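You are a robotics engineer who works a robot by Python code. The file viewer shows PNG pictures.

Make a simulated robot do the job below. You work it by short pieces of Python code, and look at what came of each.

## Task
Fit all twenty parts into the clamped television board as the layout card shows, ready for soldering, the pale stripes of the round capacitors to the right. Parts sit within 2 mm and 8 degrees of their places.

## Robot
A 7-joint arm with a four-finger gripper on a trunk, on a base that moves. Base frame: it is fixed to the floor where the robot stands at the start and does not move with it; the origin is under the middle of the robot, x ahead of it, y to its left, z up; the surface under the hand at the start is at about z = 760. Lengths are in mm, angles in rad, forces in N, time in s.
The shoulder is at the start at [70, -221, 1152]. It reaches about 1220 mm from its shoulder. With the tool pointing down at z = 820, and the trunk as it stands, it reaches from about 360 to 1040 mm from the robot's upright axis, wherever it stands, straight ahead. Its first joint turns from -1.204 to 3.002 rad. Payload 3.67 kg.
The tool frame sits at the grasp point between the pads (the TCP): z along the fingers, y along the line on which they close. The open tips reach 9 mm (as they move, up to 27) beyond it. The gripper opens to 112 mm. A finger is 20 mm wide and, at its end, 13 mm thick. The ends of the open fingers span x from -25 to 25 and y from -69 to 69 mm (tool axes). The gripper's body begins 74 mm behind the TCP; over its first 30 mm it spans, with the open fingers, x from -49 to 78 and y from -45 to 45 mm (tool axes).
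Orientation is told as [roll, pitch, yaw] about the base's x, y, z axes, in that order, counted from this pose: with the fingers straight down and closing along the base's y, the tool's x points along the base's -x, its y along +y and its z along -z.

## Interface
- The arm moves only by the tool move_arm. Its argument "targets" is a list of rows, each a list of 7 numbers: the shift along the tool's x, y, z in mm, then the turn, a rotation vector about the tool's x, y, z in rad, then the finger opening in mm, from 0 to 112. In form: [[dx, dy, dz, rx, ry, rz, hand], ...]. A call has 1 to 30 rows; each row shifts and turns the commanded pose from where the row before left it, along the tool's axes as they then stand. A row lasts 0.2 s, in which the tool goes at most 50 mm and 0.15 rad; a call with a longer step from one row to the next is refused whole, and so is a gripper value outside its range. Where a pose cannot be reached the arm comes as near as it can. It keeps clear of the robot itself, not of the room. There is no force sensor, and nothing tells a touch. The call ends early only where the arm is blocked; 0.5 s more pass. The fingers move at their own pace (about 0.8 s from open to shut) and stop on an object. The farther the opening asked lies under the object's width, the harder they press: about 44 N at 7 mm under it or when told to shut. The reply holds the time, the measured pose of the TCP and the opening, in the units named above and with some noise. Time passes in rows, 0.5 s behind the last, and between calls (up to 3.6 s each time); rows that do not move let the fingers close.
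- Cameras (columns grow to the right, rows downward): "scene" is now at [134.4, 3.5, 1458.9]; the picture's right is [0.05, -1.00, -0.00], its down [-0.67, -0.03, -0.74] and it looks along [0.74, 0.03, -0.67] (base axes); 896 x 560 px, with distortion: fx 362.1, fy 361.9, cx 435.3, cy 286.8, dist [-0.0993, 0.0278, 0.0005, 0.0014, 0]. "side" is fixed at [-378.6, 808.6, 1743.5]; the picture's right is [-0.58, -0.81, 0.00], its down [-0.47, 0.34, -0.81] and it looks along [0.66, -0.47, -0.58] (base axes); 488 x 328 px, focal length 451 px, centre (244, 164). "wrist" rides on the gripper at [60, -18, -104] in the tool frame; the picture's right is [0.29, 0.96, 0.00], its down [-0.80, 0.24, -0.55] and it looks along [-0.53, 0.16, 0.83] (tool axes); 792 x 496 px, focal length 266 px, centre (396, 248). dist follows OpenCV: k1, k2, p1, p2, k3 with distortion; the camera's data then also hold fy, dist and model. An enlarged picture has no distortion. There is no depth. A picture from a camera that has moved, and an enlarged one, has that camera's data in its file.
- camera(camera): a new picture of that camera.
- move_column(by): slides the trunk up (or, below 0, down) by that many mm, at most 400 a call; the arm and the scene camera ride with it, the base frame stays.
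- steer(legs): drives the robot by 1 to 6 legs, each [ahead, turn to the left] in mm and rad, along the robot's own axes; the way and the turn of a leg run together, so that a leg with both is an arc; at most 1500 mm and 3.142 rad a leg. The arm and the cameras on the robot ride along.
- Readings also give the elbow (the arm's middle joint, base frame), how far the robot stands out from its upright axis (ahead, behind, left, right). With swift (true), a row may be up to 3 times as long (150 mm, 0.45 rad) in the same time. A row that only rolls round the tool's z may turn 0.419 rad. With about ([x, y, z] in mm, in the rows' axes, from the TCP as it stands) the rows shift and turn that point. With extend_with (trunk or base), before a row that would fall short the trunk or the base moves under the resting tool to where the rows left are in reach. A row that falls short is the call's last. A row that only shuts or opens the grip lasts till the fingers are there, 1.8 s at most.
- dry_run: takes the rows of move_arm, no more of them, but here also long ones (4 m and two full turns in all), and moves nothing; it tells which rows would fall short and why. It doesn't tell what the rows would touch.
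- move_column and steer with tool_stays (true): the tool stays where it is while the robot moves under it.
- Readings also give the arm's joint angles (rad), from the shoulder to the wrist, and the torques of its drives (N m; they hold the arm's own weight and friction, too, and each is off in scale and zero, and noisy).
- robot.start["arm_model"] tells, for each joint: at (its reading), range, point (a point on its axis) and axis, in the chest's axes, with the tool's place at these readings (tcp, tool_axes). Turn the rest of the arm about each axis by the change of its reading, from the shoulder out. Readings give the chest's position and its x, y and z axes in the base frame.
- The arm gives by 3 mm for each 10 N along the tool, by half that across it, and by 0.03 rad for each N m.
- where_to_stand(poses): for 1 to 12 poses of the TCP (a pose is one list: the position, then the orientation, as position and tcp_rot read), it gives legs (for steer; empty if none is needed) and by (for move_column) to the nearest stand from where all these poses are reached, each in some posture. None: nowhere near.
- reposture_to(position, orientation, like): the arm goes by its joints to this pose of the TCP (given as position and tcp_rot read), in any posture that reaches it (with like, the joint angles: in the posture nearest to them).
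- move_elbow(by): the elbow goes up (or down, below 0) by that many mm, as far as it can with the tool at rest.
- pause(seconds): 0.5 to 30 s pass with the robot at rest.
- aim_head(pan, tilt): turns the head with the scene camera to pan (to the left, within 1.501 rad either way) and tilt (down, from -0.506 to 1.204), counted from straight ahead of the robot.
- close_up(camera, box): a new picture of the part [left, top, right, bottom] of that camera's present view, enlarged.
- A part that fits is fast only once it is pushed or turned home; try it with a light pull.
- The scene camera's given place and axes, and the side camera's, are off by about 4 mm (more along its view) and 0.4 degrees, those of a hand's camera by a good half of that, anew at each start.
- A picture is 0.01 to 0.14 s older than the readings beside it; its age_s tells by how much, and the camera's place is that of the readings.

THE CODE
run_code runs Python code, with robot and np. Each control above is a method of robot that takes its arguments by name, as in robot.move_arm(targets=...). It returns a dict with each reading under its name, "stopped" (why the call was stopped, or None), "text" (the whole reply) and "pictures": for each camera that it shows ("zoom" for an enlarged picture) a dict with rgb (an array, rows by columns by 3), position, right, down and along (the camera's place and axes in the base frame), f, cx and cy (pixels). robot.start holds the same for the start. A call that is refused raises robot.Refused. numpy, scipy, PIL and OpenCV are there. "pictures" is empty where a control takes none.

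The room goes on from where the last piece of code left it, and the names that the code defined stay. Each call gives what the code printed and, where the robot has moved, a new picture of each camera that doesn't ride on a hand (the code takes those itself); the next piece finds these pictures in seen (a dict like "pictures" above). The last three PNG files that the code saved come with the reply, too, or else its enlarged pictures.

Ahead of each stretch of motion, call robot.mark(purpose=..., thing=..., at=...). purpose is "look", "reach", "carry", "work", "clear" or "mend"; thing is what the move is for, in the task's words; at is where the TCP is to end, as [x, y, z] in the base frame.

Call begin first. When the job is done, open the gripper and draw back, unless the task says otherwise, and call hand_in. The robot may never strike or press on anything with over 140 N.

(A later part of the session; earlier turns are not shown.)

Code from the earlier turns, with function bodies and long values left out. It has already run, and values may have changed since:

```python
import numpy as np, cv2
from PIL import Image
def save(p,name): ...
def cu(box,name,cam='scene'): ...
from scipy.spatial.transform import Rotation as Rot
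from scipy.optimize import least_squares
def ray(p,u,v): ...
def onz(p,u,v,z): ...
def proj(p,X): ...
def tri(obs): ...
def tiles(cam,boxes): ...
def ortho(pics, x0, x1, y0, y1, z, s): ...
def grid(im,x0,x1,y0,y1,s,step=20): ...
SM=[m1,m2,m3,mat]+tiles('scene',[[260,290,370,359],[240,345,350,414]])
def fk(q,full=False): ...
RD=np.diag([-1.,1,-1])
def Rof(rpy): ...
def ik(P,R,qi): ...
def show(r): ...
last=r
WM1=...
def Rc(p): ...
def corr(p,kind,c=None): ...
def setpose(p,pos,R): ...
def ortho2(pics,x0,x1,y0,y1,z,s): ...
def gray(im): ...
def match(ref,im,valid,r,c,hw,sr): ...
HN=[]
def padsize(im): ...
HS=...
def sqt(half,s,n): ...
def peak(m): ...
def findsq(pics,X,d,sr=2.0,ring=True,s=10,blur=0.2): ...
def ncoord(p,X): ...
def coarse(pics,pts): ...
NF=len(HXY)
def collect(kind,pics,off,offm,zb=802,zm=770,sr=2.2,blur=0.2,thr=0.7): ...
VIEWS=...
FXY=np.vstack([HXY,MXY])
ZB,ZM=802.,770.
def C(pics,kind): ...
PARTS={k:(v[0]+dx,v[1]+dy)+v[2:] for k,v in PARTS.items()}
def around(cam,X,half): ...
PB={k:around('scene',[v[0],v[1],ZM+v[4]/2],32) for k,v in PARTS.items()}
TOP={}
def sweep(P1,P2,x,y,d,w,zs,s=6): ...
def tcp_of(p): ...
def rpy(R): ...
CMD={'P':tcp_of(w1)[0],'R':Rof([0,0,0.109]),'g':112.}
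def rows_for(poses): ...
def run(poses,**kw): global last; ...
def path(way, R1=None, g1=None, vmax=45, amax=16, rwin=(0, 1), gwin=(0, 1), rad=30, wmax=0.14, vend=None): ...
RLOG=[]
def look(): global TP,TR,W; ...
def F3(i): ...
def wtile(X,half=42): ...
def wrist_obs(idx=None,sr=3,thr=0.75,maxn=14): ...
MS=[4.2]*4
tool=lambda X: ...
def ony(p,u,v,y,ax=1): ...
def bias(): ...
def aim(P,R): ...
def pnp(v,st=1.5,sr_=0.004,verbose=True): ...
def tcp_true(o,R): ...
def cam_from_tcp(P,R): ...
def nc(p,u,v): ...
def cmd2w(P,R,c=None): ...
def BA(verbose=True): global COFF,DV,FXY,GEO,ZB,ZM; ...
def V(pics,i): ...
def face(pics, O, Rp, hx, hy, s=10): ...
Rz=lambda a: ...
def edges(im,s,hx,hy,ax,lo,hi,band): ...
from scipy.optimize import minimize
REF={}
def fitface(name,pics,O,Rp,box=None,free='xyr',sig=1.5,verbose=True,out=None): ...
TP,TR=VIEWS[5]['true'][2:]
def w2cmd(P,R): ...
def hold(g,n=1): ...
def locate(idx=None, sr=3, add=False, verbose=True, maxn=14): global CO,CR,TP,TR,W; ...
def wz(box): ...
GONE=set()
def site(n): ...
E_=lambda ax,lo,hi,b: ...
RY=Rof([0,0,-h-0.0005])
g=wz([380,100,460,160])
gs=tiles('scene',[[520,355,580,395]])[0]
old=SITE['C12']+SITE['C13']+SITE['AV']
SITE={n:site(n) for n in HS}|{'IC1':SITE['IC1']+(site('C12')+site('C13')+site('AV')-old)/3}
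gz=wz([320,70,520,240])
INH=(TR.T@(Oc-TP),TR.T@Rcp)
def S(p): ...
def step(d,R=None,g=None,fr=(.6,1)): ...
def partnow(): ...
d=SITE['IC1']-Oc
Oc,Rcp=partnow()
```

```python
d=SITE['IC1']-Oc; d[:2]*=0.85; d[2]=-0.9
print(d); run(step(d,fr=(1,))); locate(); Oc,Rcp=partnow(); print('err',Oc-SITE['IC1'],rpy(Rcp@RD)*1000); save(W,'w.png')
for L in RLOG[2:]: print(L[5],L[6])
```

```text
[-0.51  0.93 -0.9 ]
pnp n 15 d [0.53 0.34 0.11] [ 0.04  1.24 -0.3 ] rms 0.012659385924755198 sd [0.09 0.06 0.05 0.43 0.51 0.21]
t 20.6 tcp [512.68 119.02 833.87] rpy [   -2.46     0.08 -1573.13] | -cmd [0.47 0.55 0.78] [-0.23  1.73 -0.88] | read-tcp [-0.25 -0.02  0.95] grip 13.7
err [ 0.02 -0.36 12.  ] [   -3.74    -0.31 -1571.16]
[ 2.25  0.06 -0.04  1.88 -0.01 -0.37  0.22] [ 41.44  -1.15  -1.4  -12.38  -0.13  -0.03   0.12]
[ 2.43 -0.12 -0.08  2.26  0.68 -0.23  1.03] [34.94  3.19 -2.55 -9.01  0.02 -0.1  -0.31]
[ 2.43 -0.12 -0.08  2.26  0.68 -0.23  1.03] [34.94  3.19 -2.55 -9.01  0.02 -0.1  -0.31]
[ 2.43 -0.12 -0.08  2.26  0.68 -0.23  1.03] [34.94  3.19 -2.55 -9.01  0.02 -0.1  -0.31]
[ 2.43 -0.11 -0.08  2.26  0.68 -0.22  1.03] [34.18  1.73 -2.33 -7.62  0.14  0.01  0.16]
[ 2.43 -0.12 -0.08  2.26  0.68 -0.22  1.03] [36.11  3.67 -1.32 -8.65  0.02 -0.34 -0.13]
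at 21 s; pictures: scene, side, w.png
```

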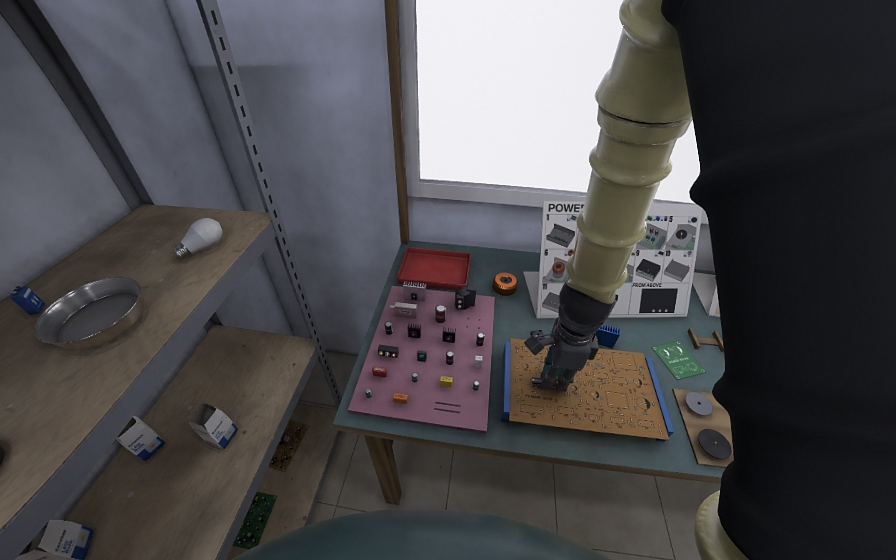

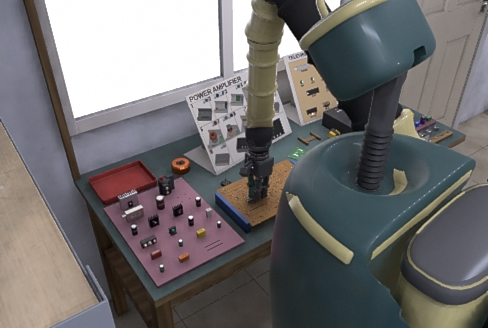

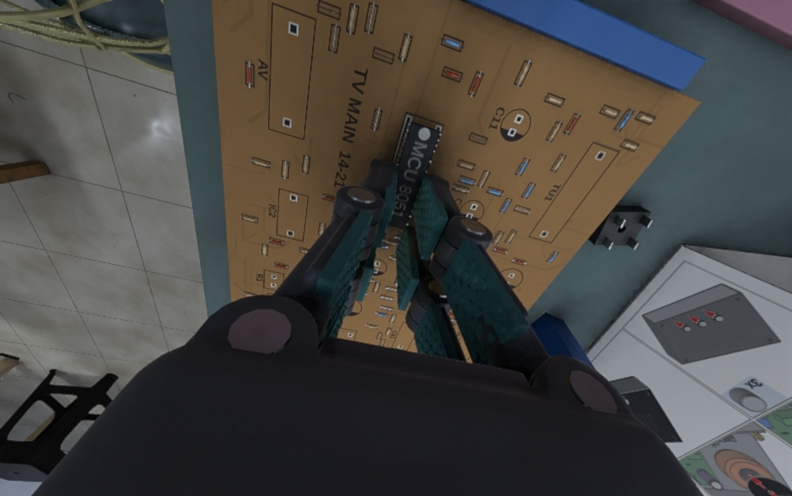

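```python
run(step([0,0.25,-5],fr=(.4,.8,1))); locate()
gz=wz([320,70,520,240]); save(gz,'f1.png')
Oc,Rcp=fitface('chip',[gz],*partnow(),box=(-25,18,-4.5,5.5),free='xyzrb'); print('err',Oc-SITE['IC1'],rpy(Rcp@RD)*1000,last['joint torques'])
gs=tiles('scene',[[520,360,580,400]])[0]; save(gs,'f2.png')
```

```text
pnp n 14 d [0.04 0.17 1.73] [ 0.75 -1.13 -1.54] rms 0.011813776759548962 sd [0.09 0.08 0.06 0.55 0.52 0.22]
t 21.4 tcp [512.53 119.22 830.8 ] rpy [    0.37     1.86 -1574.07] | -cmd [0.32 0.5  2.7 ] [ 1.54 -1.1  -1.82] | read-tcp [ 0.33  0.2  -0.21] grip 13.7
fit chip {'x': -0.03, 'y': -0.01, 'z': 0.09, 'r': -0.01, 'b': -0.06} ncc 0.958
err [-0.05 -0.08  9.04] [   -0.9     -0.31 -1572.33] [31.53, 2.25, -1.01, -7.03, 0.17, -0.2, -0.3]
at 21 s; pictures: scene, side, f1.png, f2.png
```

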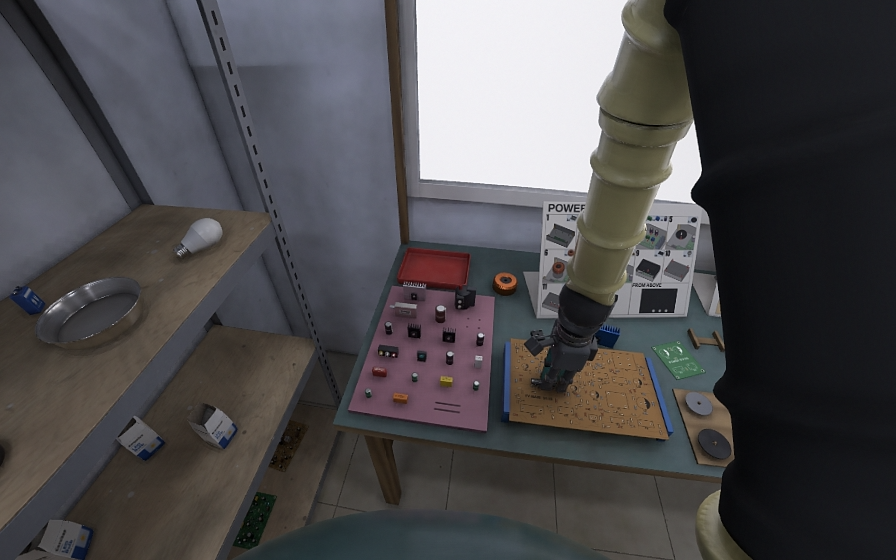

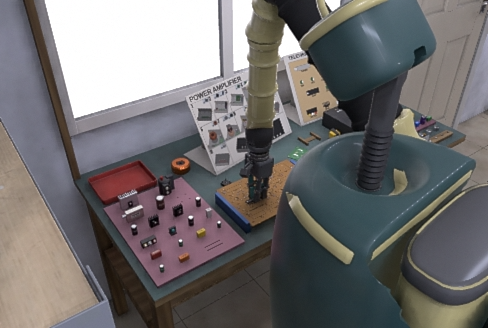

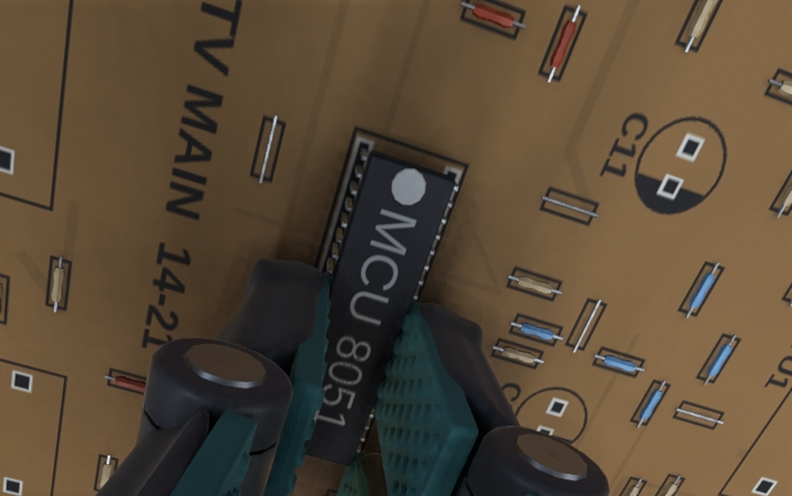

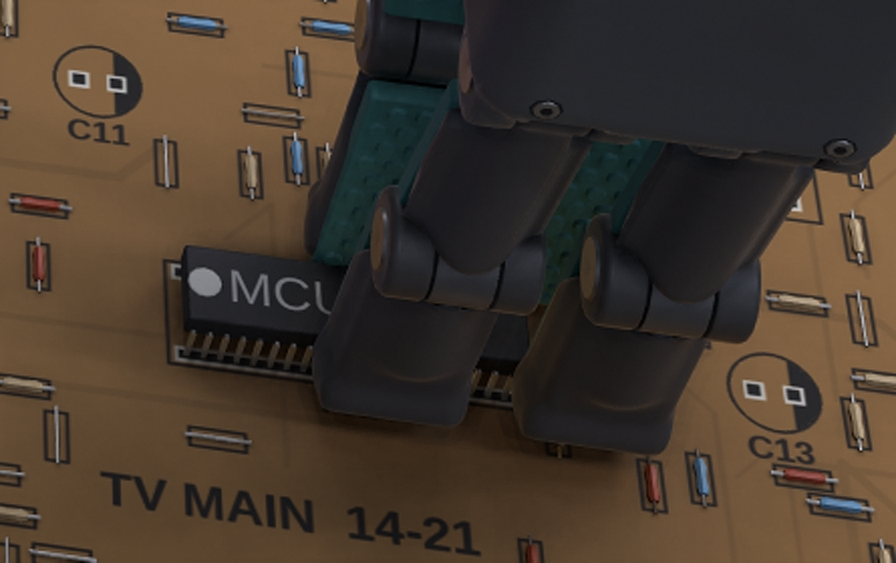

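```python
robot.mark(purpose='work',thing='chip (push home)',at=(TP-[0,0,4.5]).tolist())
run(step([0,0,-7],fr=(.35,.7,1))); locate()
gz=wz([320,70,520,240]); save(gz,'f1.png')
Oc,Rcp=fitface('chip',[gz],*partnow(),box=(-25,18,-4.5,5.5),free='xyzrb'); print('err',Oc-SITE['IC1'],rpy(Rcp@RD)*1000,last['joint torques'])
gs=tiles('scene',[[520,360,580,400]])[0]; save(gs,'f2.png')
```

```text
pnp n 15 d [-0.53 -0.1  -0.37] [ 2.62 -1.23 -0.2 ] rms 0.012285258652387186 sd [0.09 0.06 0.05 0.42 0.5  0.22]
t 22.2 tcp [512.51 119.33 826.35] rpy [    1.6      4.19 -1573.64] | -cmd [0.29 0.62 5.25] [ 3.87 -2.34 -1.39] | read-tcp [ 0.42 -0.17  0.5 ] grip 13.7
fit chip {'x': 0.01, 'y': 0.01, 'z': -0.01, 'r': -0.03, 'b': -0.14} ncc 0.958
err [-0.04  0.04  4.53] [    0.33    -0.53 -1572.49] [27.74, 3.43, -1.29, -4.54, -0.12, -0.52, 0.04]
at 22 s; pictures: scene, side, f1.png, f2.png
```

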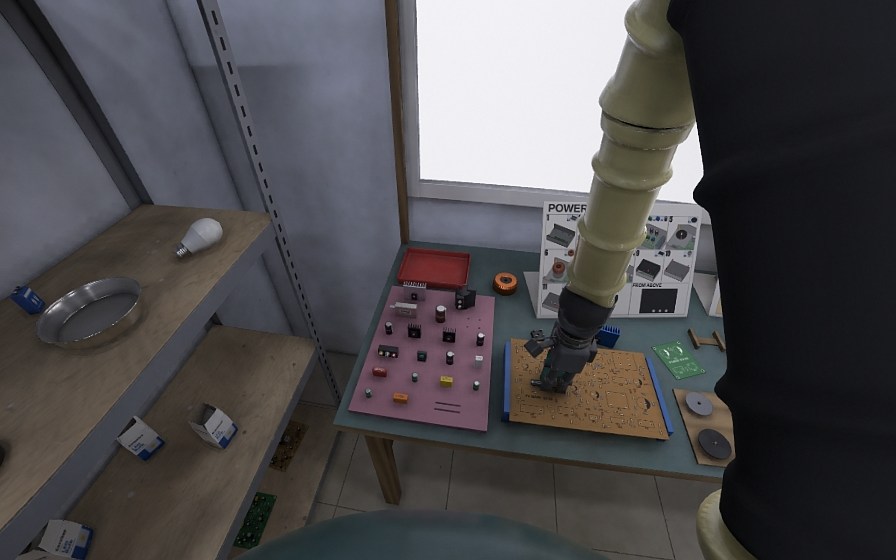

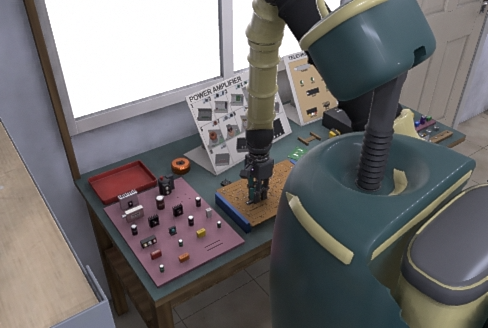

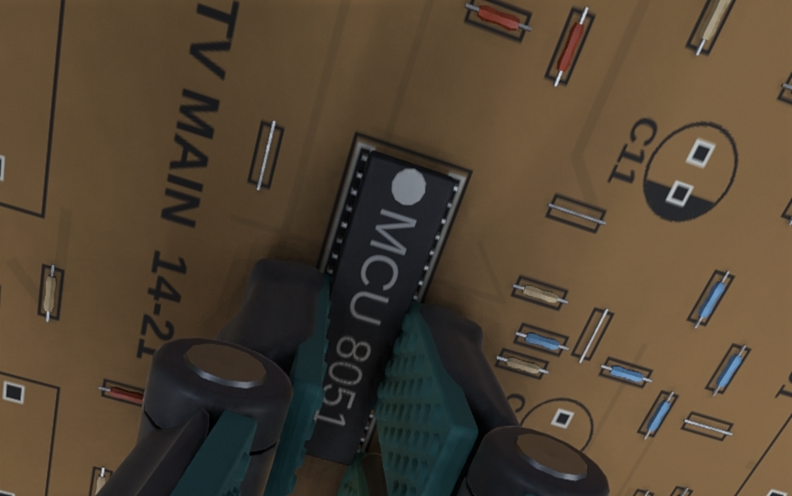

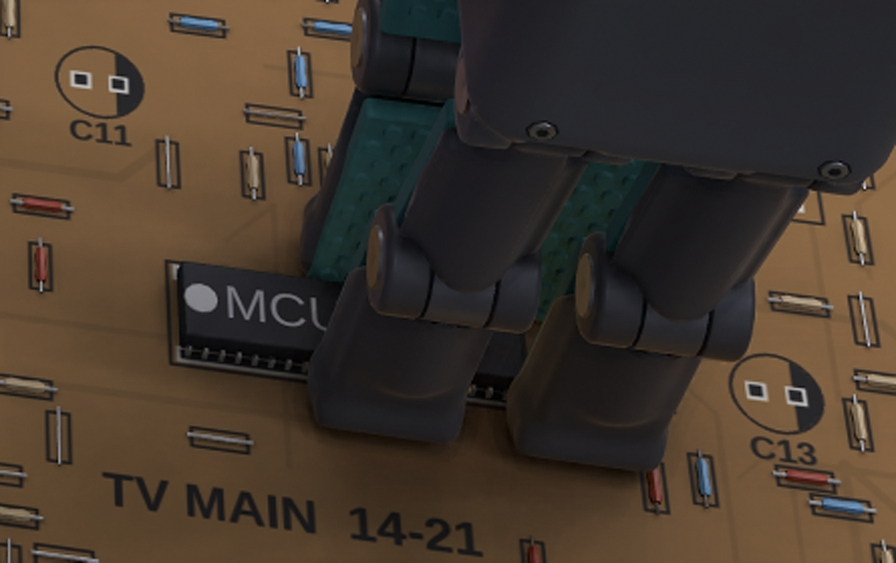

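```python
gs=tiles('scene',[[530,378,556,394]])[0]; p=S(gs)
# front view of the plane of the chip's front face
Rf=np.array([[0,0,1],[0,1,0],[-1,0,0]]).T.astype(float)   # up=+z, right=-y
im,_=face([p],np.array([Oc[0]-6.65,155,ZB+2]),Rf,8,14,30)
for z in range(-4,9):
    r_=int((8-(z-2))*30); cv2.line(im,(0,r_),(40,r_),(255,255,0),1); cv2.putText(im,str(z),(44,r_+4),0,.5,(255,255,0),1)
Image.fromarray((255*(im/255.)**.6).astype(np.uint8)).save('f1.png')
```

```text
at 22 s; pictures: f1.png
```

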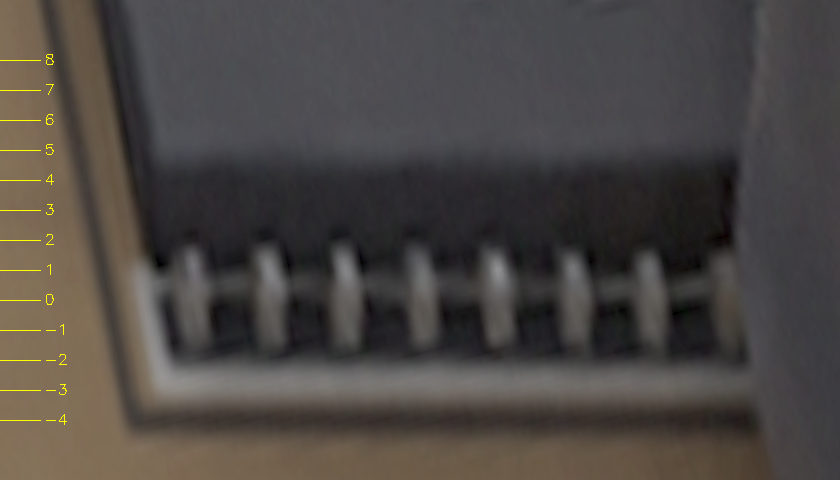

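```python
run(step([0,0,-2.5],fr=(1,))); locate()
gz=wz([320,70,520,240]); save(gz,'f1.png')
Oc,Rcp=fitface('chip',[gz],*partnow(),box=(-25,18,-4.5,5.5),free='xyzrb'); print('err',Oc-SITE['IC1'],rpy(Rcp@RD)*1000,last['joint torques'])
```

```text
pnp n 15 d [-0.57 -0.   -0.37] [ 1.4  -1.38 -0.16] rms 0.011492498417092052 sd [0.09 0.06 0.05 0.42 0.5  0.22]
t 22.7 tcp [512.52 119.37 826.31] rpy [    1.13     2.57 -1573.6 ] | -cmd [0.3  0.66 7.71] [ 2.25 -1.87 -1.35] | read-tcp [ 0.43 -0.14  0.44] grip 13.7
fit chip {'x': -0.01, 'y': 0.01, 'z': 0.03, 'r': -0.03, 'b': -0.11} ncc 0.957
err [-0.04  0.06  4.5 ] [   -0.14    -1.06 -1572.49] [23.52, 2.05, -1.18, -1.98, -0.04, -0.23, -0.01]
at 23 s; pictures: scene, side, f1.png
```

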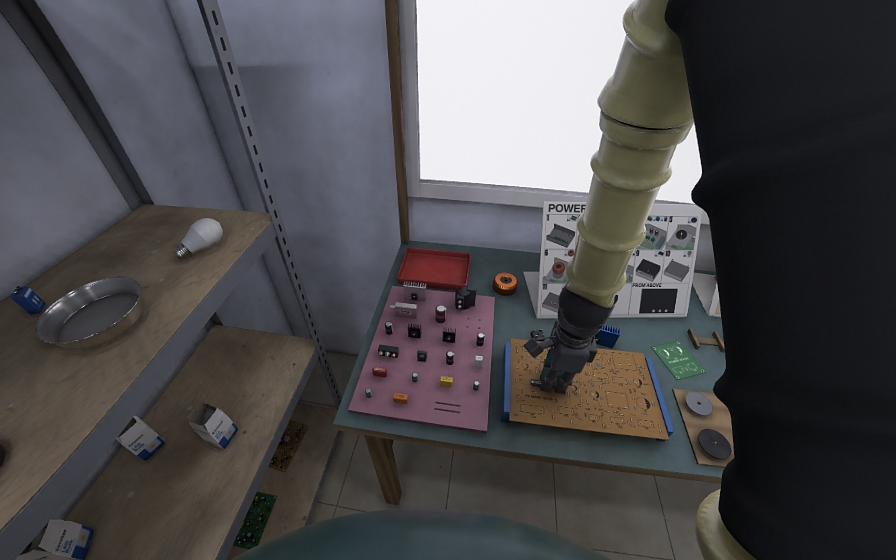

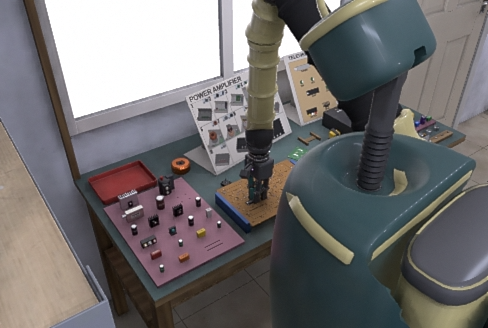

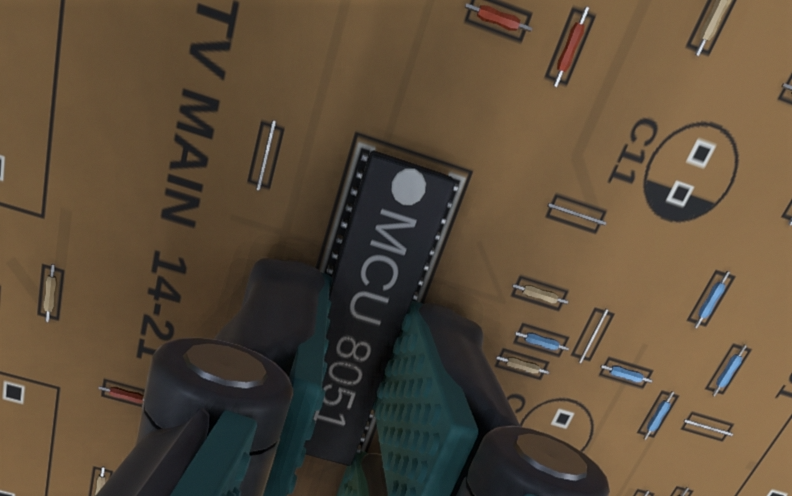

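```python
robot.mark(purpose='work',thing='chip (light pull to try its seat)',at=TP.tolist())
run(step([0,0,7.2+1.6],fr=(.6,1))); locate()
gz=wz([320,70,520,240]); save(gz,'f1.png')
Oc,Rcp=fitface('chip',[gz],*partnow(),box=(-25,18,-4.5,5.5),free='xyzrb'); print('err',Oc-SITE['IC1'],rpy(Rcp@RD)*1000,last['joint torques'])
```

```text
pnp n 15 d [ 0.01  0.66 -0.7 ] [ 0.74 -0.14  0.13] rms 0.011106648984858887 sd [0.08 0.06 0.05 0.41 0.49 0.22]
t 23.3 tcp [512.53 119.42 826.32] rpy [    0.28     0.94 -1573.64] | -cmd [ 0.32  0.7  -1.08] [ 0.62 -1.01 -1.39] | read-tcp [ 0.41 -0.79  0.24] grip 13.7
fit chip {'x': -0.01, 'y': 0.01, 'z': 0.04, 'r': -0.02, 'b': -0.09} ncc 0.957
err [-0.04  0.07  4.5 ] [   -0.99    -2.26 -1572.36] [35.17, 2.36, -2.37, -6.15, 0.05, -0.46, 0.03]
at 23 s; pictures: scene, side, f1.png
```

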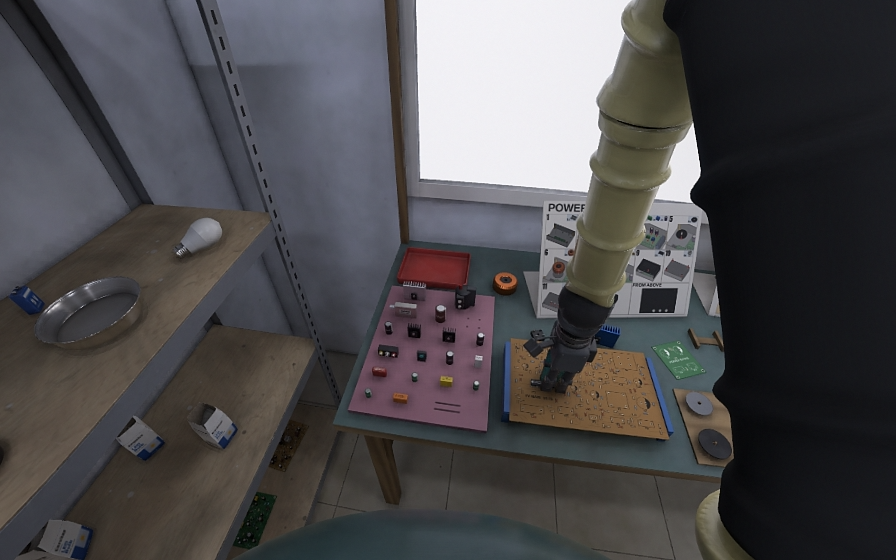

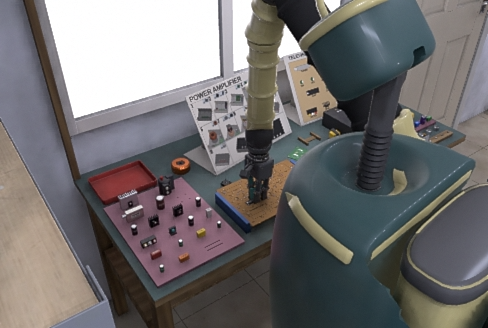

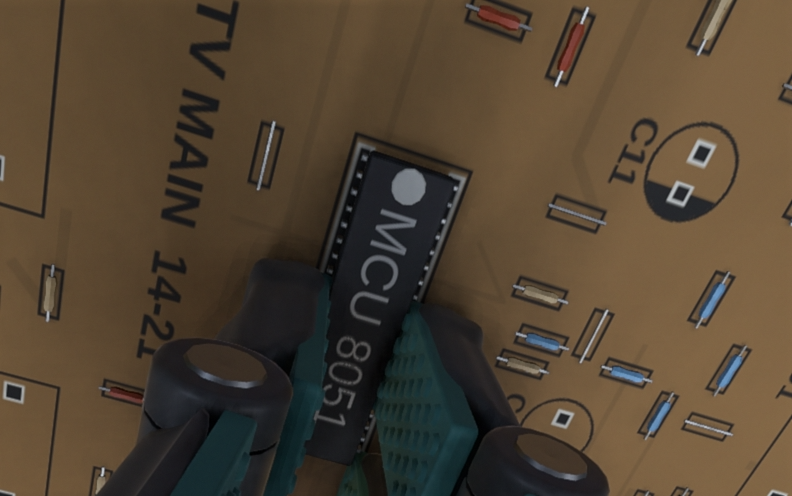

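```python
T1c=FXY[NF:NF+4].mean(0); print(T1c,ZM,ZB)
sh=T1c-np.array([690.04,299.2])
VA=V(SM,0); VW=V(WM1,2)
sheet=[]
for k,(x,y,d,w,H) in PARTS.items():
    x+=sh[0]; y=T1c[1]+5*round((y+sh[1]-T1c[1])/5); VB=V([PB[k]],1); z0=ZM+TOP[k]
    zs=np.arange(z0-2,z0+2,.1)
    dd,ww=(d-1,w-1) if k not in('jacks','tuner','driver','sinkA','sinkB','wsink') else (d+2,w+2)
    r1=sweep(VA,VB,x,y,dd,ww,zs,8); r2=sweep(VW,VB,x,y,dd,ww,zs,8) if k!='wsink' else (0,0)
    print(k,round(x,1),round(y,2),'H AB',round(r1[0]-ZM,2),r1[1],'WB',round(r2[0]-ZM,2),r2[1])
```

```text
[687.75 298.04] 770.9500489591442 798.7393412592176
wsink 756.2 463.04 H AB 49.9 0.82 WB -770.95 0
fly 751.2 333.04 H AB 56.3 0.05 WB 56.7 0.02
tuner 688.7 473.04 H AB 37.7 0.77 WB 37.5 0.6
c400 689.2 383.04 H AB 42.2 0.75 WB 42.0 0.51
c160a 624.7 503.04 H AB 31.9 0.76 WB 31.6 0.46
sinkA 624.7 438.04 H AB 35.5 0.29 WB 35.0 0.18
sinkB 624.7 353.04 H AB 35.5 0.29 WB 35.0 0.2
c160b 624.7 278.04 H AB 31.7 0.83 WB 31.8 0.7
jacks 560.2 488.04 H AB 21.4 0.76 WB 20.9 0.36
driver 560.2 408.04 H AB 24.6 0.6 WB 24.1 0.37
c160c 560.2 343.04 H AB 31.5 0.75 WB 31.6 0.57
r5w 559.2 278.04 H AB 30.0 0.92 WB 30.1 0.95
c1600 502.2 493.04 H AB 23.0 0.89 WB 22.7 0.67
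c25a 500.2 413.04 H AB 20.7 0.79 WB 20.5 0.6
c275 500.2 343.04 H AB 21.0 0.97 WB 20.8 0.93
c25b 500.2 278.04 H AB 20.5 0.8 WB 20.6 0.65
c25c 445.2 503.04 H AB 20.7 0.76 WB 20.3 0.54
fuse 445.2 433.04 H AB 18.2 0.92 WB 17.7 0.85
at 23 s; pictures: none, as the robot has not moved
```

```python
HT=dict(wsink=49.9,fly=57,tuner=37.6,c400=42.1,c160a=31.7,sinkA=35.3,sinkB=35.3,c160b=31.7,jacks=21.2,driver=24.4,c160c=31.6,r5w=30.05,c1600=22.85,c25a=20.6,c275=20.9,c25b=20.55,c25c=20.5,fuse=17.95)
PT_={}
def disc(im,hx,hy,r0):
    g=cv2.GaussianBlur(im[...,1].astype(np.float32),(0,0),1); c=np.array([hx*10-.5,hy*10-.5]); 
    for it in range(3):
        P=[]
        for a_ in np.arange(0,2*np.pi,.1):
            if abs(a_-np.pi/2)<.75: continue
            u=np.array([np.cos(a_),np.sin(a_)]); rr=np.arange(r0*10-14,r0*10+14,.25)
            pr=cv2.remap(g,(c[1]+rr*u[1]).astype(np.float32)[None],(c[0]+rr*u[0]).astype(np.float32)[None],cv2.INTER_CUBIC)[0]
            P.append(c+u*rr[2+np.argmin(pr[4:]-pr[:-4])])
        P=np.array(P); s=least_squares(lambda t:np.linalg.norm(P-t[:2],axis=1)-t[2],[*c,r0*10],loss='soft_l1',f_scale=.5); c=s.x[:2]
    return hx-(c[0]+.5)/10,hy-(c[1]+.5)/10,s.x[2]/10
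sheet=[]
for k,(x,y,d,w,H) in PARTS.items():
    x+=sh[0]; y=T1c[1]+5*round((y+sh[1]-T1c[1])/5); O=np.array([x,y,ZM+HT[k]]); PT_[k]=O
    hx,hy=d/2+3,w/2+3; out=[]
    for nm,pics in (('A',VA),('B',V([PB[k]],1)),('W',VW)):
        if k=='fly' or (k=='wsink' and nm=='W'): continue
        im,_=face(pics,O,np.eye(3),hx,hy)
        if d==w:
            a_=disc(im,hx,hy,d*0.39); out.append(f'{nm} x{x+a_[0]:.2f} dy{a_[1]:.2f} r{a_[2]:.2f}')
        else:
            e=[edges(im,10,hx,hy,0,d/2-2,d/2+2,(-w/2+2,w/2-2)),edges(im,10,hx,hy,0,-d/2-2,-d/2+2,(-w/2+2,w/2-2)),edges(im,10,hx,hy,1,w/2-2,w/2+2,(-d/2+2,d/2-2)),edges(im,10,hx,hy,1,-w/2-2,-w/2+2,(-d/2+2,d/2-2))]
            out.append(f'{nm} x {x+e[0]:.2f} {x+e[1]:.2f} dy {e[2]:.2f} {e[3]:.2f}')
    print(k,y.round(2),' | '.join(out))
```

```text
wsink 463.04 A x 763.50 745.46 dy 27.33 -29.06 | B x 763.55 748.46 dy 27.36 -27.55
fly 333.04 
tuner 473.04 A x 694.94 680.21 dy 27.65 -27.04 | B x 694.95 680.25 dy 27.42 -27.80 | W x 694.95 680.25 dy 27.57 -27.11
c400 383.04 A x687.49 dy-0.10 r10.24 | B x687.65 dy-0.21 r10.16 | W x687.54 dy-0.17 r10.29
c160a 503.04 A x624.86 dy0.22 r6.87 | B x624.80 dy-0.01 r6.85 | W x624.63 dy-0.08 r6.91
sinkA 438.04 A x 632.31 617.45 dy 15.26 -14.72 | B x 632.37 617.48 dy 15.05 -13.35 | W x 631.77 617.22 dy 14.98 -13.06
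sinkB 353.04 A x 632.32 617.45 dy 15.19 -14.74 | B x 632.45 617.60 dy 14.99 -13.41 | W x 631.68 617.20 dy 15.05 -13.05
c160b 278.04 A x624.74 dy-0.00 r6.80 | B x624.76 dy-0.03 r6.73 | W x624.63 dy0.05 r6.87
jacks 488.04 A x 567.44 552.03 dy 22.90 -21.74 | B x 567.53 552.14 dy 22.84 -22.55 | W x 567.64 551.86 dy 22.53 -22.68
driver 408.04 A x 563.25 556.15 dy 10.87 -10.96 | B x 563.41 556.37 dy 10.78 -11.55 | W x 563.73 556.11 dy 10.66 -11.14
c160c 343.04 A x559.70 dy0.04 r6.84 | B x559.74 dy-0.01 r6.76 | W x559.64 dy0.06 r6.88
r5w 278.04 A x 564.90 552.98 dy 7.37 -8.36 | B x 564.98 552.95 dy 7.73 -7.90 | W x 565.61 553.80 dy 7.53 -8.33
c1600 493.04 A x 509.57 496.78 dy 13.99 -16.13 | B x 507.69 496.95 dy 14.75 -15.29 | W x 506.96 496.87 dy 17.20 -16.75
c25a 413.04 A x499.70 dy0.06 r4.95 | B x499.69 dy-0.12 r4.87 | W x499.74 dy-0.08 r4.98
c275 343.04 A x 505.08 493.26 dy 12.39 -13.24 | B x 505.04 493.56 dy 12.55 -13.14 | W x 505.63 494.03 dy 12.36 -13.51
c25b 278.04 A x499.71 dy-0.06 r4.90 | B x499.78 dy-0.03 r4.82 | W x499.64 dy-0.01 r4.89
c25c 503.04 A x444.66 dy0.07 r4.97 | B x444.77 dy-0.11 r4.92 | W x444.84 dy-0.23 r4.98
fuse 433.04 A x 450.27 438.26 dy 13.56 -15.09 | B x 450.26 438.25 dy 14.23 -14.76 | W x 451.06 439.13 dy 13.08 -15.60
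at 23 s; pictures: none, as the robot has not moved
```

```python
ROW={'wsink':754.7,'fly':751.7,'tuner':687.7,'c400':687.7}
for k in PT_:
    x=PT_[k][0]; PT_[k][0]=ROW.get(k,min([444.75,499.75,559.75,624.75],key=lambda r:abs(r-x)))
DIM={k:list(v[2:4]) for k,v in PARTS.items()}
DIM.update(fuse=[12,29.5],c275=[11.6,25.7],c1600=[11.5,31],r5w=[12,15.8],tuner=[14.7,55.3],jacks=[15.5,45.5],driver=[7.3,22],wsink=[18,58])
for k in PT_:
    if k=='fly': continue
    d,w=DIM[k]; rnd=d==w
    hx,hy=(round(d/2,1),)*2 if rnd else (round(d/2-.8,1),round(w/2-1,1))
    REF[k]=dict(im=face(V([PB[k]],1),PT_[k],np.eye(3),hx,hy)[0],hx=hx,hy=hy)
    if rnd:
        n=REF[k]['im'].shape[0]; a_=(np.arange(n)+.5)/10-hx; REF[k]['mask']=np.hypot(a_[:,None],a_[None])<d/2-.45
DEST=dict(fuse='F1',c25a='C12',c25b='C13',c25c='C11',c275='C1',c1600='C41',jacks='AV',driver='T3',r5w='R1',c160a='C22',c160b='C23',c160c='C21',sinkA='IC2',sinkB='IC3',tuner='TU1',c400='C2',wsink='Q4',fly='T4',trafo='T1',chip='IC1')
NAME=dict(fuse='fuse',c25a='25V capacitor',c25b='25V capacitor',c25c='25V capacitor',c275='275V capacitor',c1600='1600V capacitor',jacks='jacks',driver='driver',r5w='5W resistor',c160a='160V capacitor',c160b='160V capacitor',c160c='160V capacitor',sinkA='sink',sinkB='sink',tuner='tuner',c400='400V capacitor',wsink='wide sink',fly='flyback',trafo='transformer',chip='chip')
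# obstacle boxes relative to the part's foot: x0,x1,y0,y1,height
BOX={k:[-DIM[k][0]/2,DIM[k][0]/2,-DIM[k][1]/2,DIM[k][1]/2,HT[k]] for k in PT_}
BOX['jacks'][0]=-17; BOX['driver'][:2]=[-9,9]; BOX['tuner'][3]=39; BOX['fly']=[-23,22,-33,19,72]; BOX['chip']=[-8,8,-26,26,4.5]; BOX['trafo']=[-18,18,-21,21,42]
for k in('sinkA','sinkB','wsink'): BOX[k][0]-=5.5
AT={k:np.r_[PT_[k][:2],ZM] for k in PT_}; AT['chip']=SITE['IC1'].copy(); HT['chip']=4.5
FIX={'board':[421,632,-102,208,ZB],'clampL':[432,616,207,221,ZB+6],'clampR':[432,616,-115,-101,ZB+6],'mat':[404,796,246,538,ZM],'bluesink':[660,720,-50,38,802],'rect':[660,694,117,152,780]}
def boxes(skip):
    B={k:[AT[k][0]+b[0],AT[k][0]+b[1],AT[k][1]+b[2],AT[k][1]+b[3],AT[k][2]+b[4]] for k,b in BOX.items() if k in AT and k not in skip}; B.update(FIX); return B
def handpts(g):
    P=[]
    for s_ in(-1,1):
        for x in np.linspace(-25,25,11):
            for y,z in[(0,27),(6,27),(13,27),(13.5,15),(14,5),(17,-8),(22,-14),(23,-22),(0,10),(0,-10)]: P.append((x,s_*(g/2+y),z))
    for x in np.linspace(-49,78,8):
        for y in(-45,-20,0,20,45): P.append((x,y,-74))
    return np.array(P)
def clearance(ps,skip=(),held=None,g=None,tail=0):
    B=boxes(skip); names=list(B); A=np.array(list(B.values())); worst={}
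    seq=[(CMD['P'],CMD['R'],CMD['g'])]+list(ps)
    for (p0,r0,g0),(p1,r1,g1) in zip(seq[:-1],seq[1:]):
        for t in(.33,.66,1):
            P,R=cmd2w(p0+(p1-p0)*t,r1 if t>.5 else r0); H=handpts(g if g is not None else max(g0,g1)); nh=len(H)
            if held is not None: H=np.vstack([H,held])
            X=H@R.T+P
            d=np.sqrt(np.maximum(0,np.maximum(A[:,0]-X[:,:1],X[:,:1]-A[:,1]))**2+np.maximum(0,np.maximum(A[:,2]-X[:,1:2],X[:,1:2]-A[:,3]))**2+np.maximum(0,X[:,2:]-A[:,4])**2)
            if held is not None: d[nh:,[names.index('board'),names.index('mat')]]=99
            for n_,m in zip(names,d.min(0)): worst[n_]=min(worst.get(n_,99),m)
    return {k:round(float(v),1) for k,v in sorted(worst.items(),key=lambda kv:kv[1])[:4]}
def corridor(P0,P1,skip,r=45):
    z=0
    for b in boxes(skip).values():
        for t in np.linspace(0,1,40):
            q=P0+(P1-P0)*t
            if b[0]-r<q[0]<b[1]+r and b[2]-r<q[1]<b[3]+r: z=max(z,b[4])
    return z
R0Y=Rof([0,0,-0.0005])
GRIP={k:dict(R=RY,off=0,depth=12,w=DIM[k][0]) for k in PT_}
for k in('c25a','c25b','c25c','r5w','c160a','c160b','c160c'): GRIP[k]['off']=15.5
for k in('c160a','c160b','c160c','r5w','tuner','c400','wsink'): GRIP[k]['depth']=15
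GRIP['fuse']['depth']=11
GRIP['jacks'].update(R=R0Y,off=15.5,w=45.5); GRIP['driver'].update(R=R0Y,off=15.5,w=22)
def grasp_pose(k):
    G=GRIP[k]; return PT_[k]-G['R']@np.array([G['off'],0,27-G['depth']]),G['R']
def plan_reach(k,prev,wprev):
    Pg,Rg=grasp_pose(k); P1,R1=w2cmd(Pg,Rg); save_=dict(CMD)
    P=CMD['P'].copy(); Pw=cmd2w(P,CMD['R'])[0]; go=wprev+8
    Prel=P+[0,0,TP[2]-Pw[2]-0.4]
    pre=([(Prel,CMD['R'],CMD['g'])] if abs(Prel[2]-P[2])>2 else [])+[(Prel,CMD['R'],go)]
    CMD.update(P=Prel,g=go)
    zt=max(corridor(Prel,P1,())+27+18,Prel[2]+30,P1[2]+45)
    ps=path([np.r_[Prel[:2],zt],np.r_[P1[:2],zt],P1],R1,GRIP[k]['w']+12,rad=28,rwin=(.15,.8),gwin=(.2,.7),amax=13)
    CMD.update(save_)
    return pre,ps,Pg
pre,ps,Pg=plan_reach('fuse','chip',13.7)
print(len(ps),Pg,clearance(pre+ps,skip=('chip','fuse')),[p[0].round(0).tolist() for p in ps]); print(robot.dry_run(targets=rows_for(pre+ps))['text'])
```

```text
13 [444.75 433.04 804.9 ] {'board': 0.2, 'mat': 6.9, 'c25a': 23.3, 'clampL': 24.1} [[511.0, 118.0, 832.0], [510.0, 126.0, 849.0], [503.0, 155.0, 855.0], [495.0, 195.0, 855.0], [486.0, 236.0, 855.0], [477.0, 276.0, 855.0], [469.0, 316.0, 855.0], [460.0, 357.0, 855.0], [451.0, 397.0, 855.0], [445.0, 427.0, 846.0], [444.0, 432.0, 824.0], [444.0, 432.0, 809.0], [444.0, 432.0, 805.0]]
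every row is in reach
at 23 s; pictures: scene, side
```

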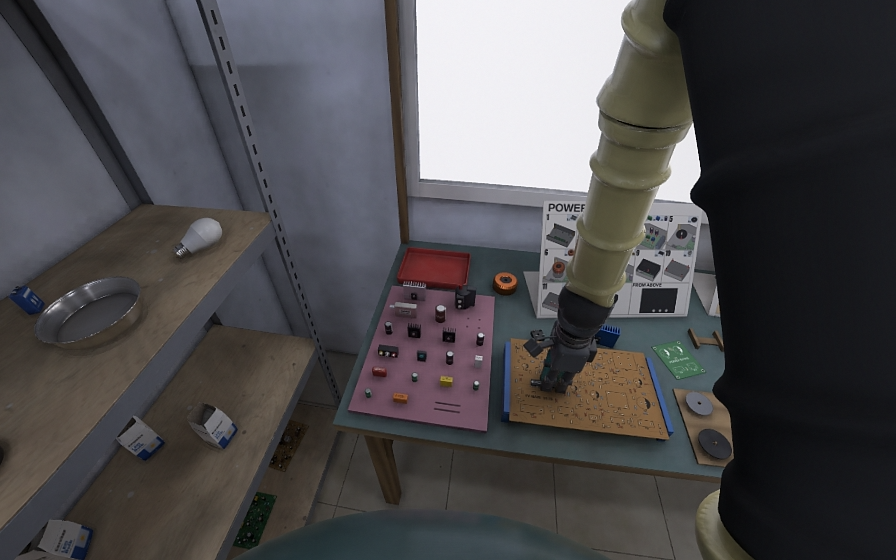

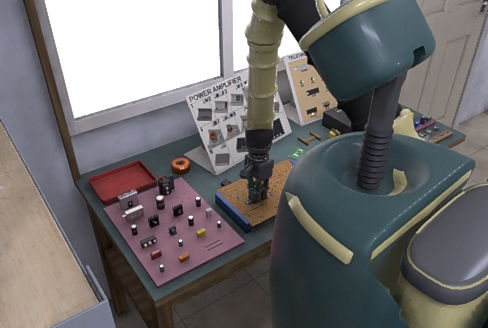

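```python
def seated(k):
    AT[k]=SITE[DEST[k]].copy()
    for i,n in enumerate(HN):
        if n==DEST[k]: GONE.add(i)
def release(prev,wprev,extra=8):
    P=CMD['P'].copy(); Pw=cmd2w(P,CMD['R'])[0]; dz=TP[2]-Pw[2]-0.3
    robot.mark(purpose='clear',thing=NAME[prev],at=TP.tolist())
    Prel=P+[0,0,max(dz,0)]
    run(([(Prel,CMD['R'],CMD['g'])] if dz>2 else [])+[(Prel,CMD['R'],wprev+extra)])
def plan_reach(k,up=40,margin=12):
    Pg,Rg=grasp_pose(k); P1,R1=w2cmd(Pg,Rg); P=CMD['P']
    zt=max(corridor(P,P1,())+27+18,P[2]+up,P1[2]+45)
    return path([np.r_[P[:2],zt],np.r_[P1[:2],zt],P1],R1,GRIP[k]['w']+margin,rad=26,rwin=(.15,.8),gwin=(.2,.7),amax=13),Pg
def topbox(k,g):
    # part of the top that the near finger does not hide, in the part's axes
    G=GRIP[k]; hx,hy=REF[k]['hx'],REF[k]['hy']; t=86/(104+27-G['depth']); yc=-18+(18-g/2)/t+1.0
    if G['off']>10: yc=min(yc,-2)
    return (yc,hx,-hy,hy) if G['R'] is RY else (-hx,hx,yc,hy)
def measure(k,O,Rp,free='xy',g=None,show=True):
    u,v=proj(W,O)[0]; z=wz([u-64,v-45,u+64,v+35]); 
    O2,R2=fitface(k,[z],O,Rp,box=topbox(k,last['grip_width'] if g is None else g),free=free)
    if show: 
        im=z['rgb'].copy(); d,w=DIM[k]
        if d==w: loops=[[(d/2*np.cos(a_),d/2*np.sin(a_),zz) for a_ in np.linspace(0,2*np.pi,41)] for zz in(0,-HT[k]+.5)]
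        else: loops=[[(a_*d/2,b_*w/2,zz) for a_,b_ in[(1,1),(1,-1),(-1,-1),(-1,1),(1,1)]] for zz in(0,-HT[k]+.5)]
        im=(255*(im/255.)**.75).astype(np.uint8)
        for L,col in zip(loops,[(0,255,255),(255,255,0)]):
            uv=proj(z,np.array(L)@R2.T+O2)-.5; cv2.polylines(im,[(uv*16).astype(np.int32)],False,col,1,cv2.LINE_AA,4)
        Image.fromarray(im).save('m.png')
    return O2,R2
release('chip',13.7); seated('chip')
ps,Pg=plan_reach('fuse',up=30); robot.mark(purpose='reach',thing='fuse',at=Pg.tolist())
run(ps); locate(); save(W,'w.png')
O,Rp=measure('fuse',PT_['fuse'],np.eye(3),free='xyzr'); print('in tool',TR.T@(O-TP),last['joint angles'])
```

```text
no holes in view
t 28.9 tcp [444.62 433.93 805.58] rpy [   -0.3      0.12 -1572.35] | -cmd [-0.13  0.89  0.68] [ 0.12  0.3  -1.05] | read-tcp [-0.19  1.33  1.02] grip 23.4
fit fuse {'x': 0.41, 'y': -1.34, 'z': -2.55, 'r': 0.07} ncc 0.918
in tool [-2.22  0.55 19.23] [2.36, -0.288, 0.527, 2.101, -0.67, -0.295, 2.899]
at 29 s; pictures: scene, side, w.png, m.png
```

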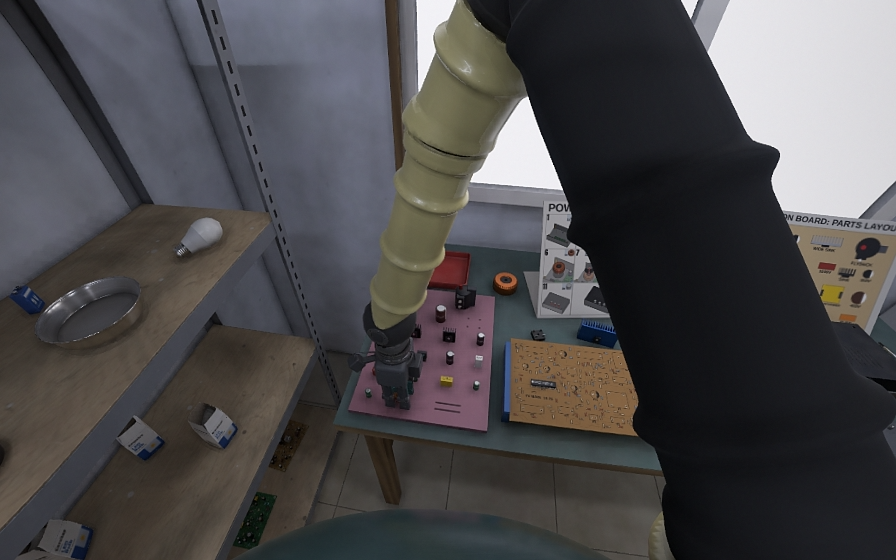

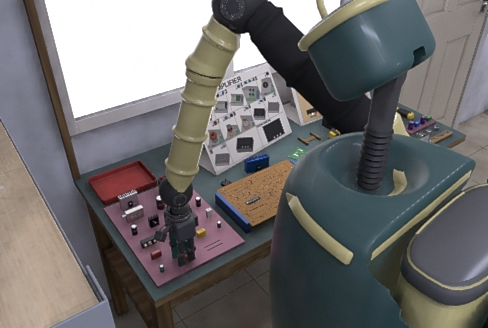

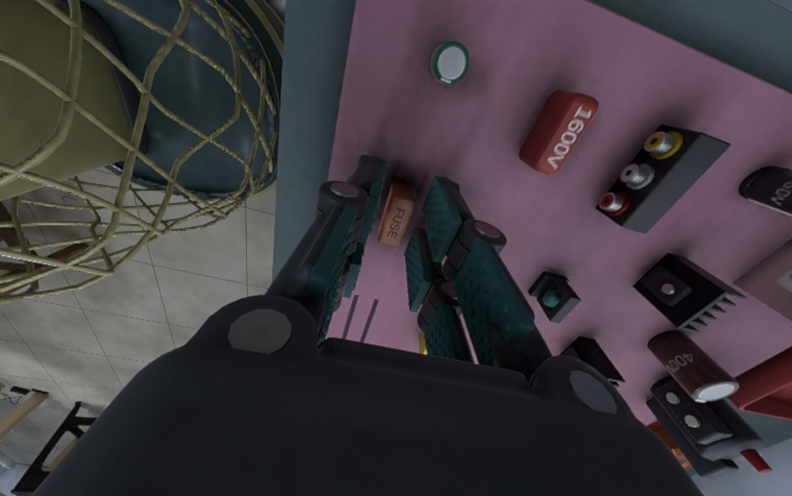

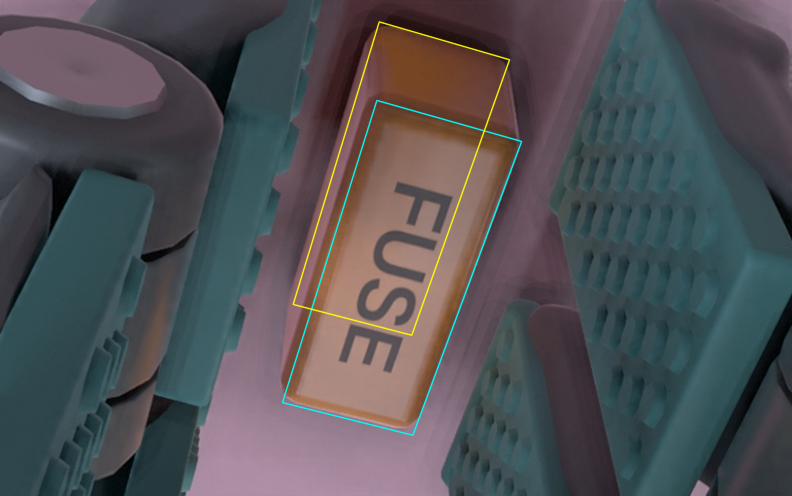

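```python
TEX=['fuse','c25a','c25b','c25c','c275','c1600','r5w','c160a','c160b','c160c','c400']
ONMAT=set(PT_)
def pnp2(F,N,sig,o,R,st=1.0,sr_=0.0015):
    def f(d):
        c=(F-(o+d[:3]))@(Rot.from_rotvec(d[3:]).as_matrix()@R); return np.r_[((c[:,:2]-N*c[:,2:])/sig[:,None]).ravel(),d[:3]/st,d[3:]/sr_]
    s=least_squares(f,np.zeros(6),loss='soft_l1',f_scale=2,x_scale=[1,1,1,.005,.005,.005]); d=s.x
    sd=np.sqrt(np.diag(np.linalg.inv(s.jac.T@s.jac)))
    return o+d[:3],Rot.from_rotvec(d[3:]).as_matrix()@R,float(np.sqrt(((s.fun[:-6].reshape(-1,2)*sig[:,None])**2).mean())),sd
def visible(Wc,X,g):
    # rough test: not behind the gripper's body or fingers
    c=Rc(Wc).T@(X-Wc['position'])
    if c[2]<20: return False
    u,v=proj(Wc,X)[0]
    if not(10<u<782 and 10<v<486): return False
    body=np.array([[0,500],[150,355],[210,305],[300,295],[325,340],[530,372],[560,355],[625,395],[700,500]],np.float32)
    return cv2.pointPolygonTest(body,(float(u),float(v)),True)<-4
def locate(sr=3,skip=(),verbose=True,maxn=12):
    global TP,TR,CO,CR,W
    W0=robot.camera(camera='wrist')['pictures']['wrist']
    Pc,Rc_=cmd2w(CMD['P'],CMD['R']); Pr,Rr=tcp_of(W0); Pm=(Pr+np.array(last['position']))/2
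    P0=Pc*.5+Pm*.5
    if abs(Pc[2]-Pm[2])>2.5: P0[2]=Pm[2]
    R0=Rot.from_matrix([Rc_,Rc_,Rr,Rof(last['tcp_rot'])]).mean().as_matrix()
    nom=cam_from_tcp(P0,R0); W=setpose(W0,nom['position'],Rc(nom)); Wc=corr(W,'wrist')
    F=[];N=[];sg=[];T=[];used=[]
    for i in range(len(FXY)):
        X=F3(i)
        if i in GONE or not visible(Wc,X,0) or np.linalg.norm(X-Wc['position'])>300: continue
        ok=[t for t in T if (lambda uv:50<uv[0]<742 and 50<uv[1]<446)(proj(t,X)[0])]
        if not ok:
            if len(T)>=maxn: continue
            T.append(setpose(wtile(X,55),Wc['position'],Rc(Wc))); ok=T[-1:]
        f=findsq(ok[:1],X,HS[HN[i]] if i<NF else MS[i-NF],sr=sr,ring=i<NF,blur=0.12)
        if f and f[1]>(0.75 if i<NF else 0.88): F.append(X);N.append(ncoord(Wc,f[0]));sg.append(.05 if i<NF else .08)
    nh=len(F)
    if nh<6 or P0[1]>230:
        for k in TEX:
            if k in skip or k not in ONMAT or not visible(Wc,PT_[k],0) or np.linalg.norm(PT_[k]-Wc['position'])>290: continue
            t=setpose(wtile(PT_[k],42),Wc['position'],Rc(Wc))
            O2,_=fitface(k,[t],PT_[k],np.eye(3),free='xy',verbose=False)
            if NCC>0.7: F.append(PT_[k]);N.append(ncoord(Wc,O2));sg.append(.12);used.append(f'{k}:{NCC:.2f}')
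    if len(F)>=2: CO,CR,rms,sd=pnp2(np.array(F),np.array(N),np.array(sg),Wc['position'],Rc(Wc))
    else: CO,CR,rms,sd=Wc['position'],Rc(Wc),0,np.ones(6)
    TP,TR=tcp_true(CO,CR); W=setpose(W0,CO,CR)
    RLOG.append((np.array(last['position']),TP,TR,CMD['P'].copy(),CMD['R'].copy(),np.array(last['joint angles']),np.array(last['joint torques']),len(F)))
    if verbose: print(f"t {last['time_s']} holes {nh} {used} rms {rms:.2f} sdz {sd[2]:.2f}\n  tcp",TP,'rpy',rpy(TR)*1000,'| -cmd',TP-Pc,'| read-tcp',Pm-TP,'grip',last['grip_width'])
def fitface(name,pics,O,Rp,box=None,free='xyr',sig=1.5,verbose=True,out=None):
    global NCC
    rf=REF[name]; hx,hy=rf['hx'],rf['hy']; ref=cv2.GaussianBlur(gray(rf['im']),(0,0),sig)
    H,W_=ref.shape; xs=hx-(np.arange(H)+.5)/10; ys=hy-(np.arange(W_)+.5)/10
    m=np.ones_like(ref,bool) if box is None else np.outer((xs>box[0])&(xs<box[1]),(ys>box[2])&(ys<box[3]))
    if 'mask' in rf: m&=rf['mask']
    mf=m.astype(np.float32); nb=cv2.GaussianBlur(mf,(0,0),12)+1e-6
    hp=lambda g:g-cv2.GaussianBlur(g*mf,(0,0),12)/nb
    a_=hp(ref)[m]; a_=a_-a_.mean(); a_/=np.linalg.norm(a_)
    def pose(t):
        d=dict(zip(free,t)); gt=lambda k:d.get(k,0.)
        return O+Rp@np.array([gt('x'),gt('y'),gt('z')]),Rp@Rot.from_rotvec([gt('a')*.03,gt('b')*.03,gt('r')*.03]).as_matrix()
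    def cost(t):
        im,_=face(pics,*pose(t),hx,hy); b_=hp(cv2.GaussianBlur(gray(im),(0,0),sig))[m]; b_=b_-b_.mean()
        return -float(a_@b_/(np.linalg.norm(b_)+1e-6))
    g0=[np.r_[i,j,np.zeros(len(free)-2)] for i in np.arange(-2.4,2.5,.6) for j in np.arange(-2.4,2.5,.6)]
    t0=min(g0,key=cost)
    s=minimize(cost,t0,method='Nelder-Mead',options=dict(initial_simplex=np.vstack([t0,t0+np.eye(len(free))*.4]),xatol=.01,fatol=1e-5))
    NCC=-s.fun
    if verbose: print('fit',name,dict(zip(free,np.round(s.x,2).tolist())),'ncc',round(-s.fun,3))
    O2,R2=pose(s.x)
    if out: Image.fromarray(np.hstack([rf['im'],face(pics,O2,R2,hx,hy)[0]])).save(out)
    return O2,R2
for k in('fuse','c275','c1600'):
    REF[k]['hy']=round(DIM[k][1]/2-2.5,1); REF[k]['hx']=round(DIM[k][0]/2-1.5,1); REF[k]['im']=face(V([PB[k]],1),PT_[k],np.eye(3),REF[k]['hx'],REF[k]['hy'])[0]
locate(skip=('fuse',))
O,Rp=measure('fuse',PT_['fuse'],np.eye(3),free='xyr'); print('in tool',TR.T@(O-TP))
O,Rp=measure('fuse',PT_['fuse'],np.eye(3),free='xyzr'); print('in tool',TR.T@(O-TP))
```

```text
t 28.9 holes 0 ['c25c:0.92', 'c1600:0.99'] rms 0.01 sdz 0.37
  tcp [444.73 434.37 806.29] rpy [   -0.17     0.17 -1572.29] | -cmd [-0.02  1.33  1.39] | read-tcp [-0.31  0.88  0.31] grip 23.4
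fit fuse {'x': 0.24, 'y': 0.05, 'r': 0.08} ncc 0.988
in tool [-1.28  0.26 17.39]
fit fuse {'x': 0.24, 'y': 0.06, 'z': 0.01, 'r': 0.07} ncc 0.988
in tool [-1.27  0.26 17.38]
at 29 s; pictures: m.png
```

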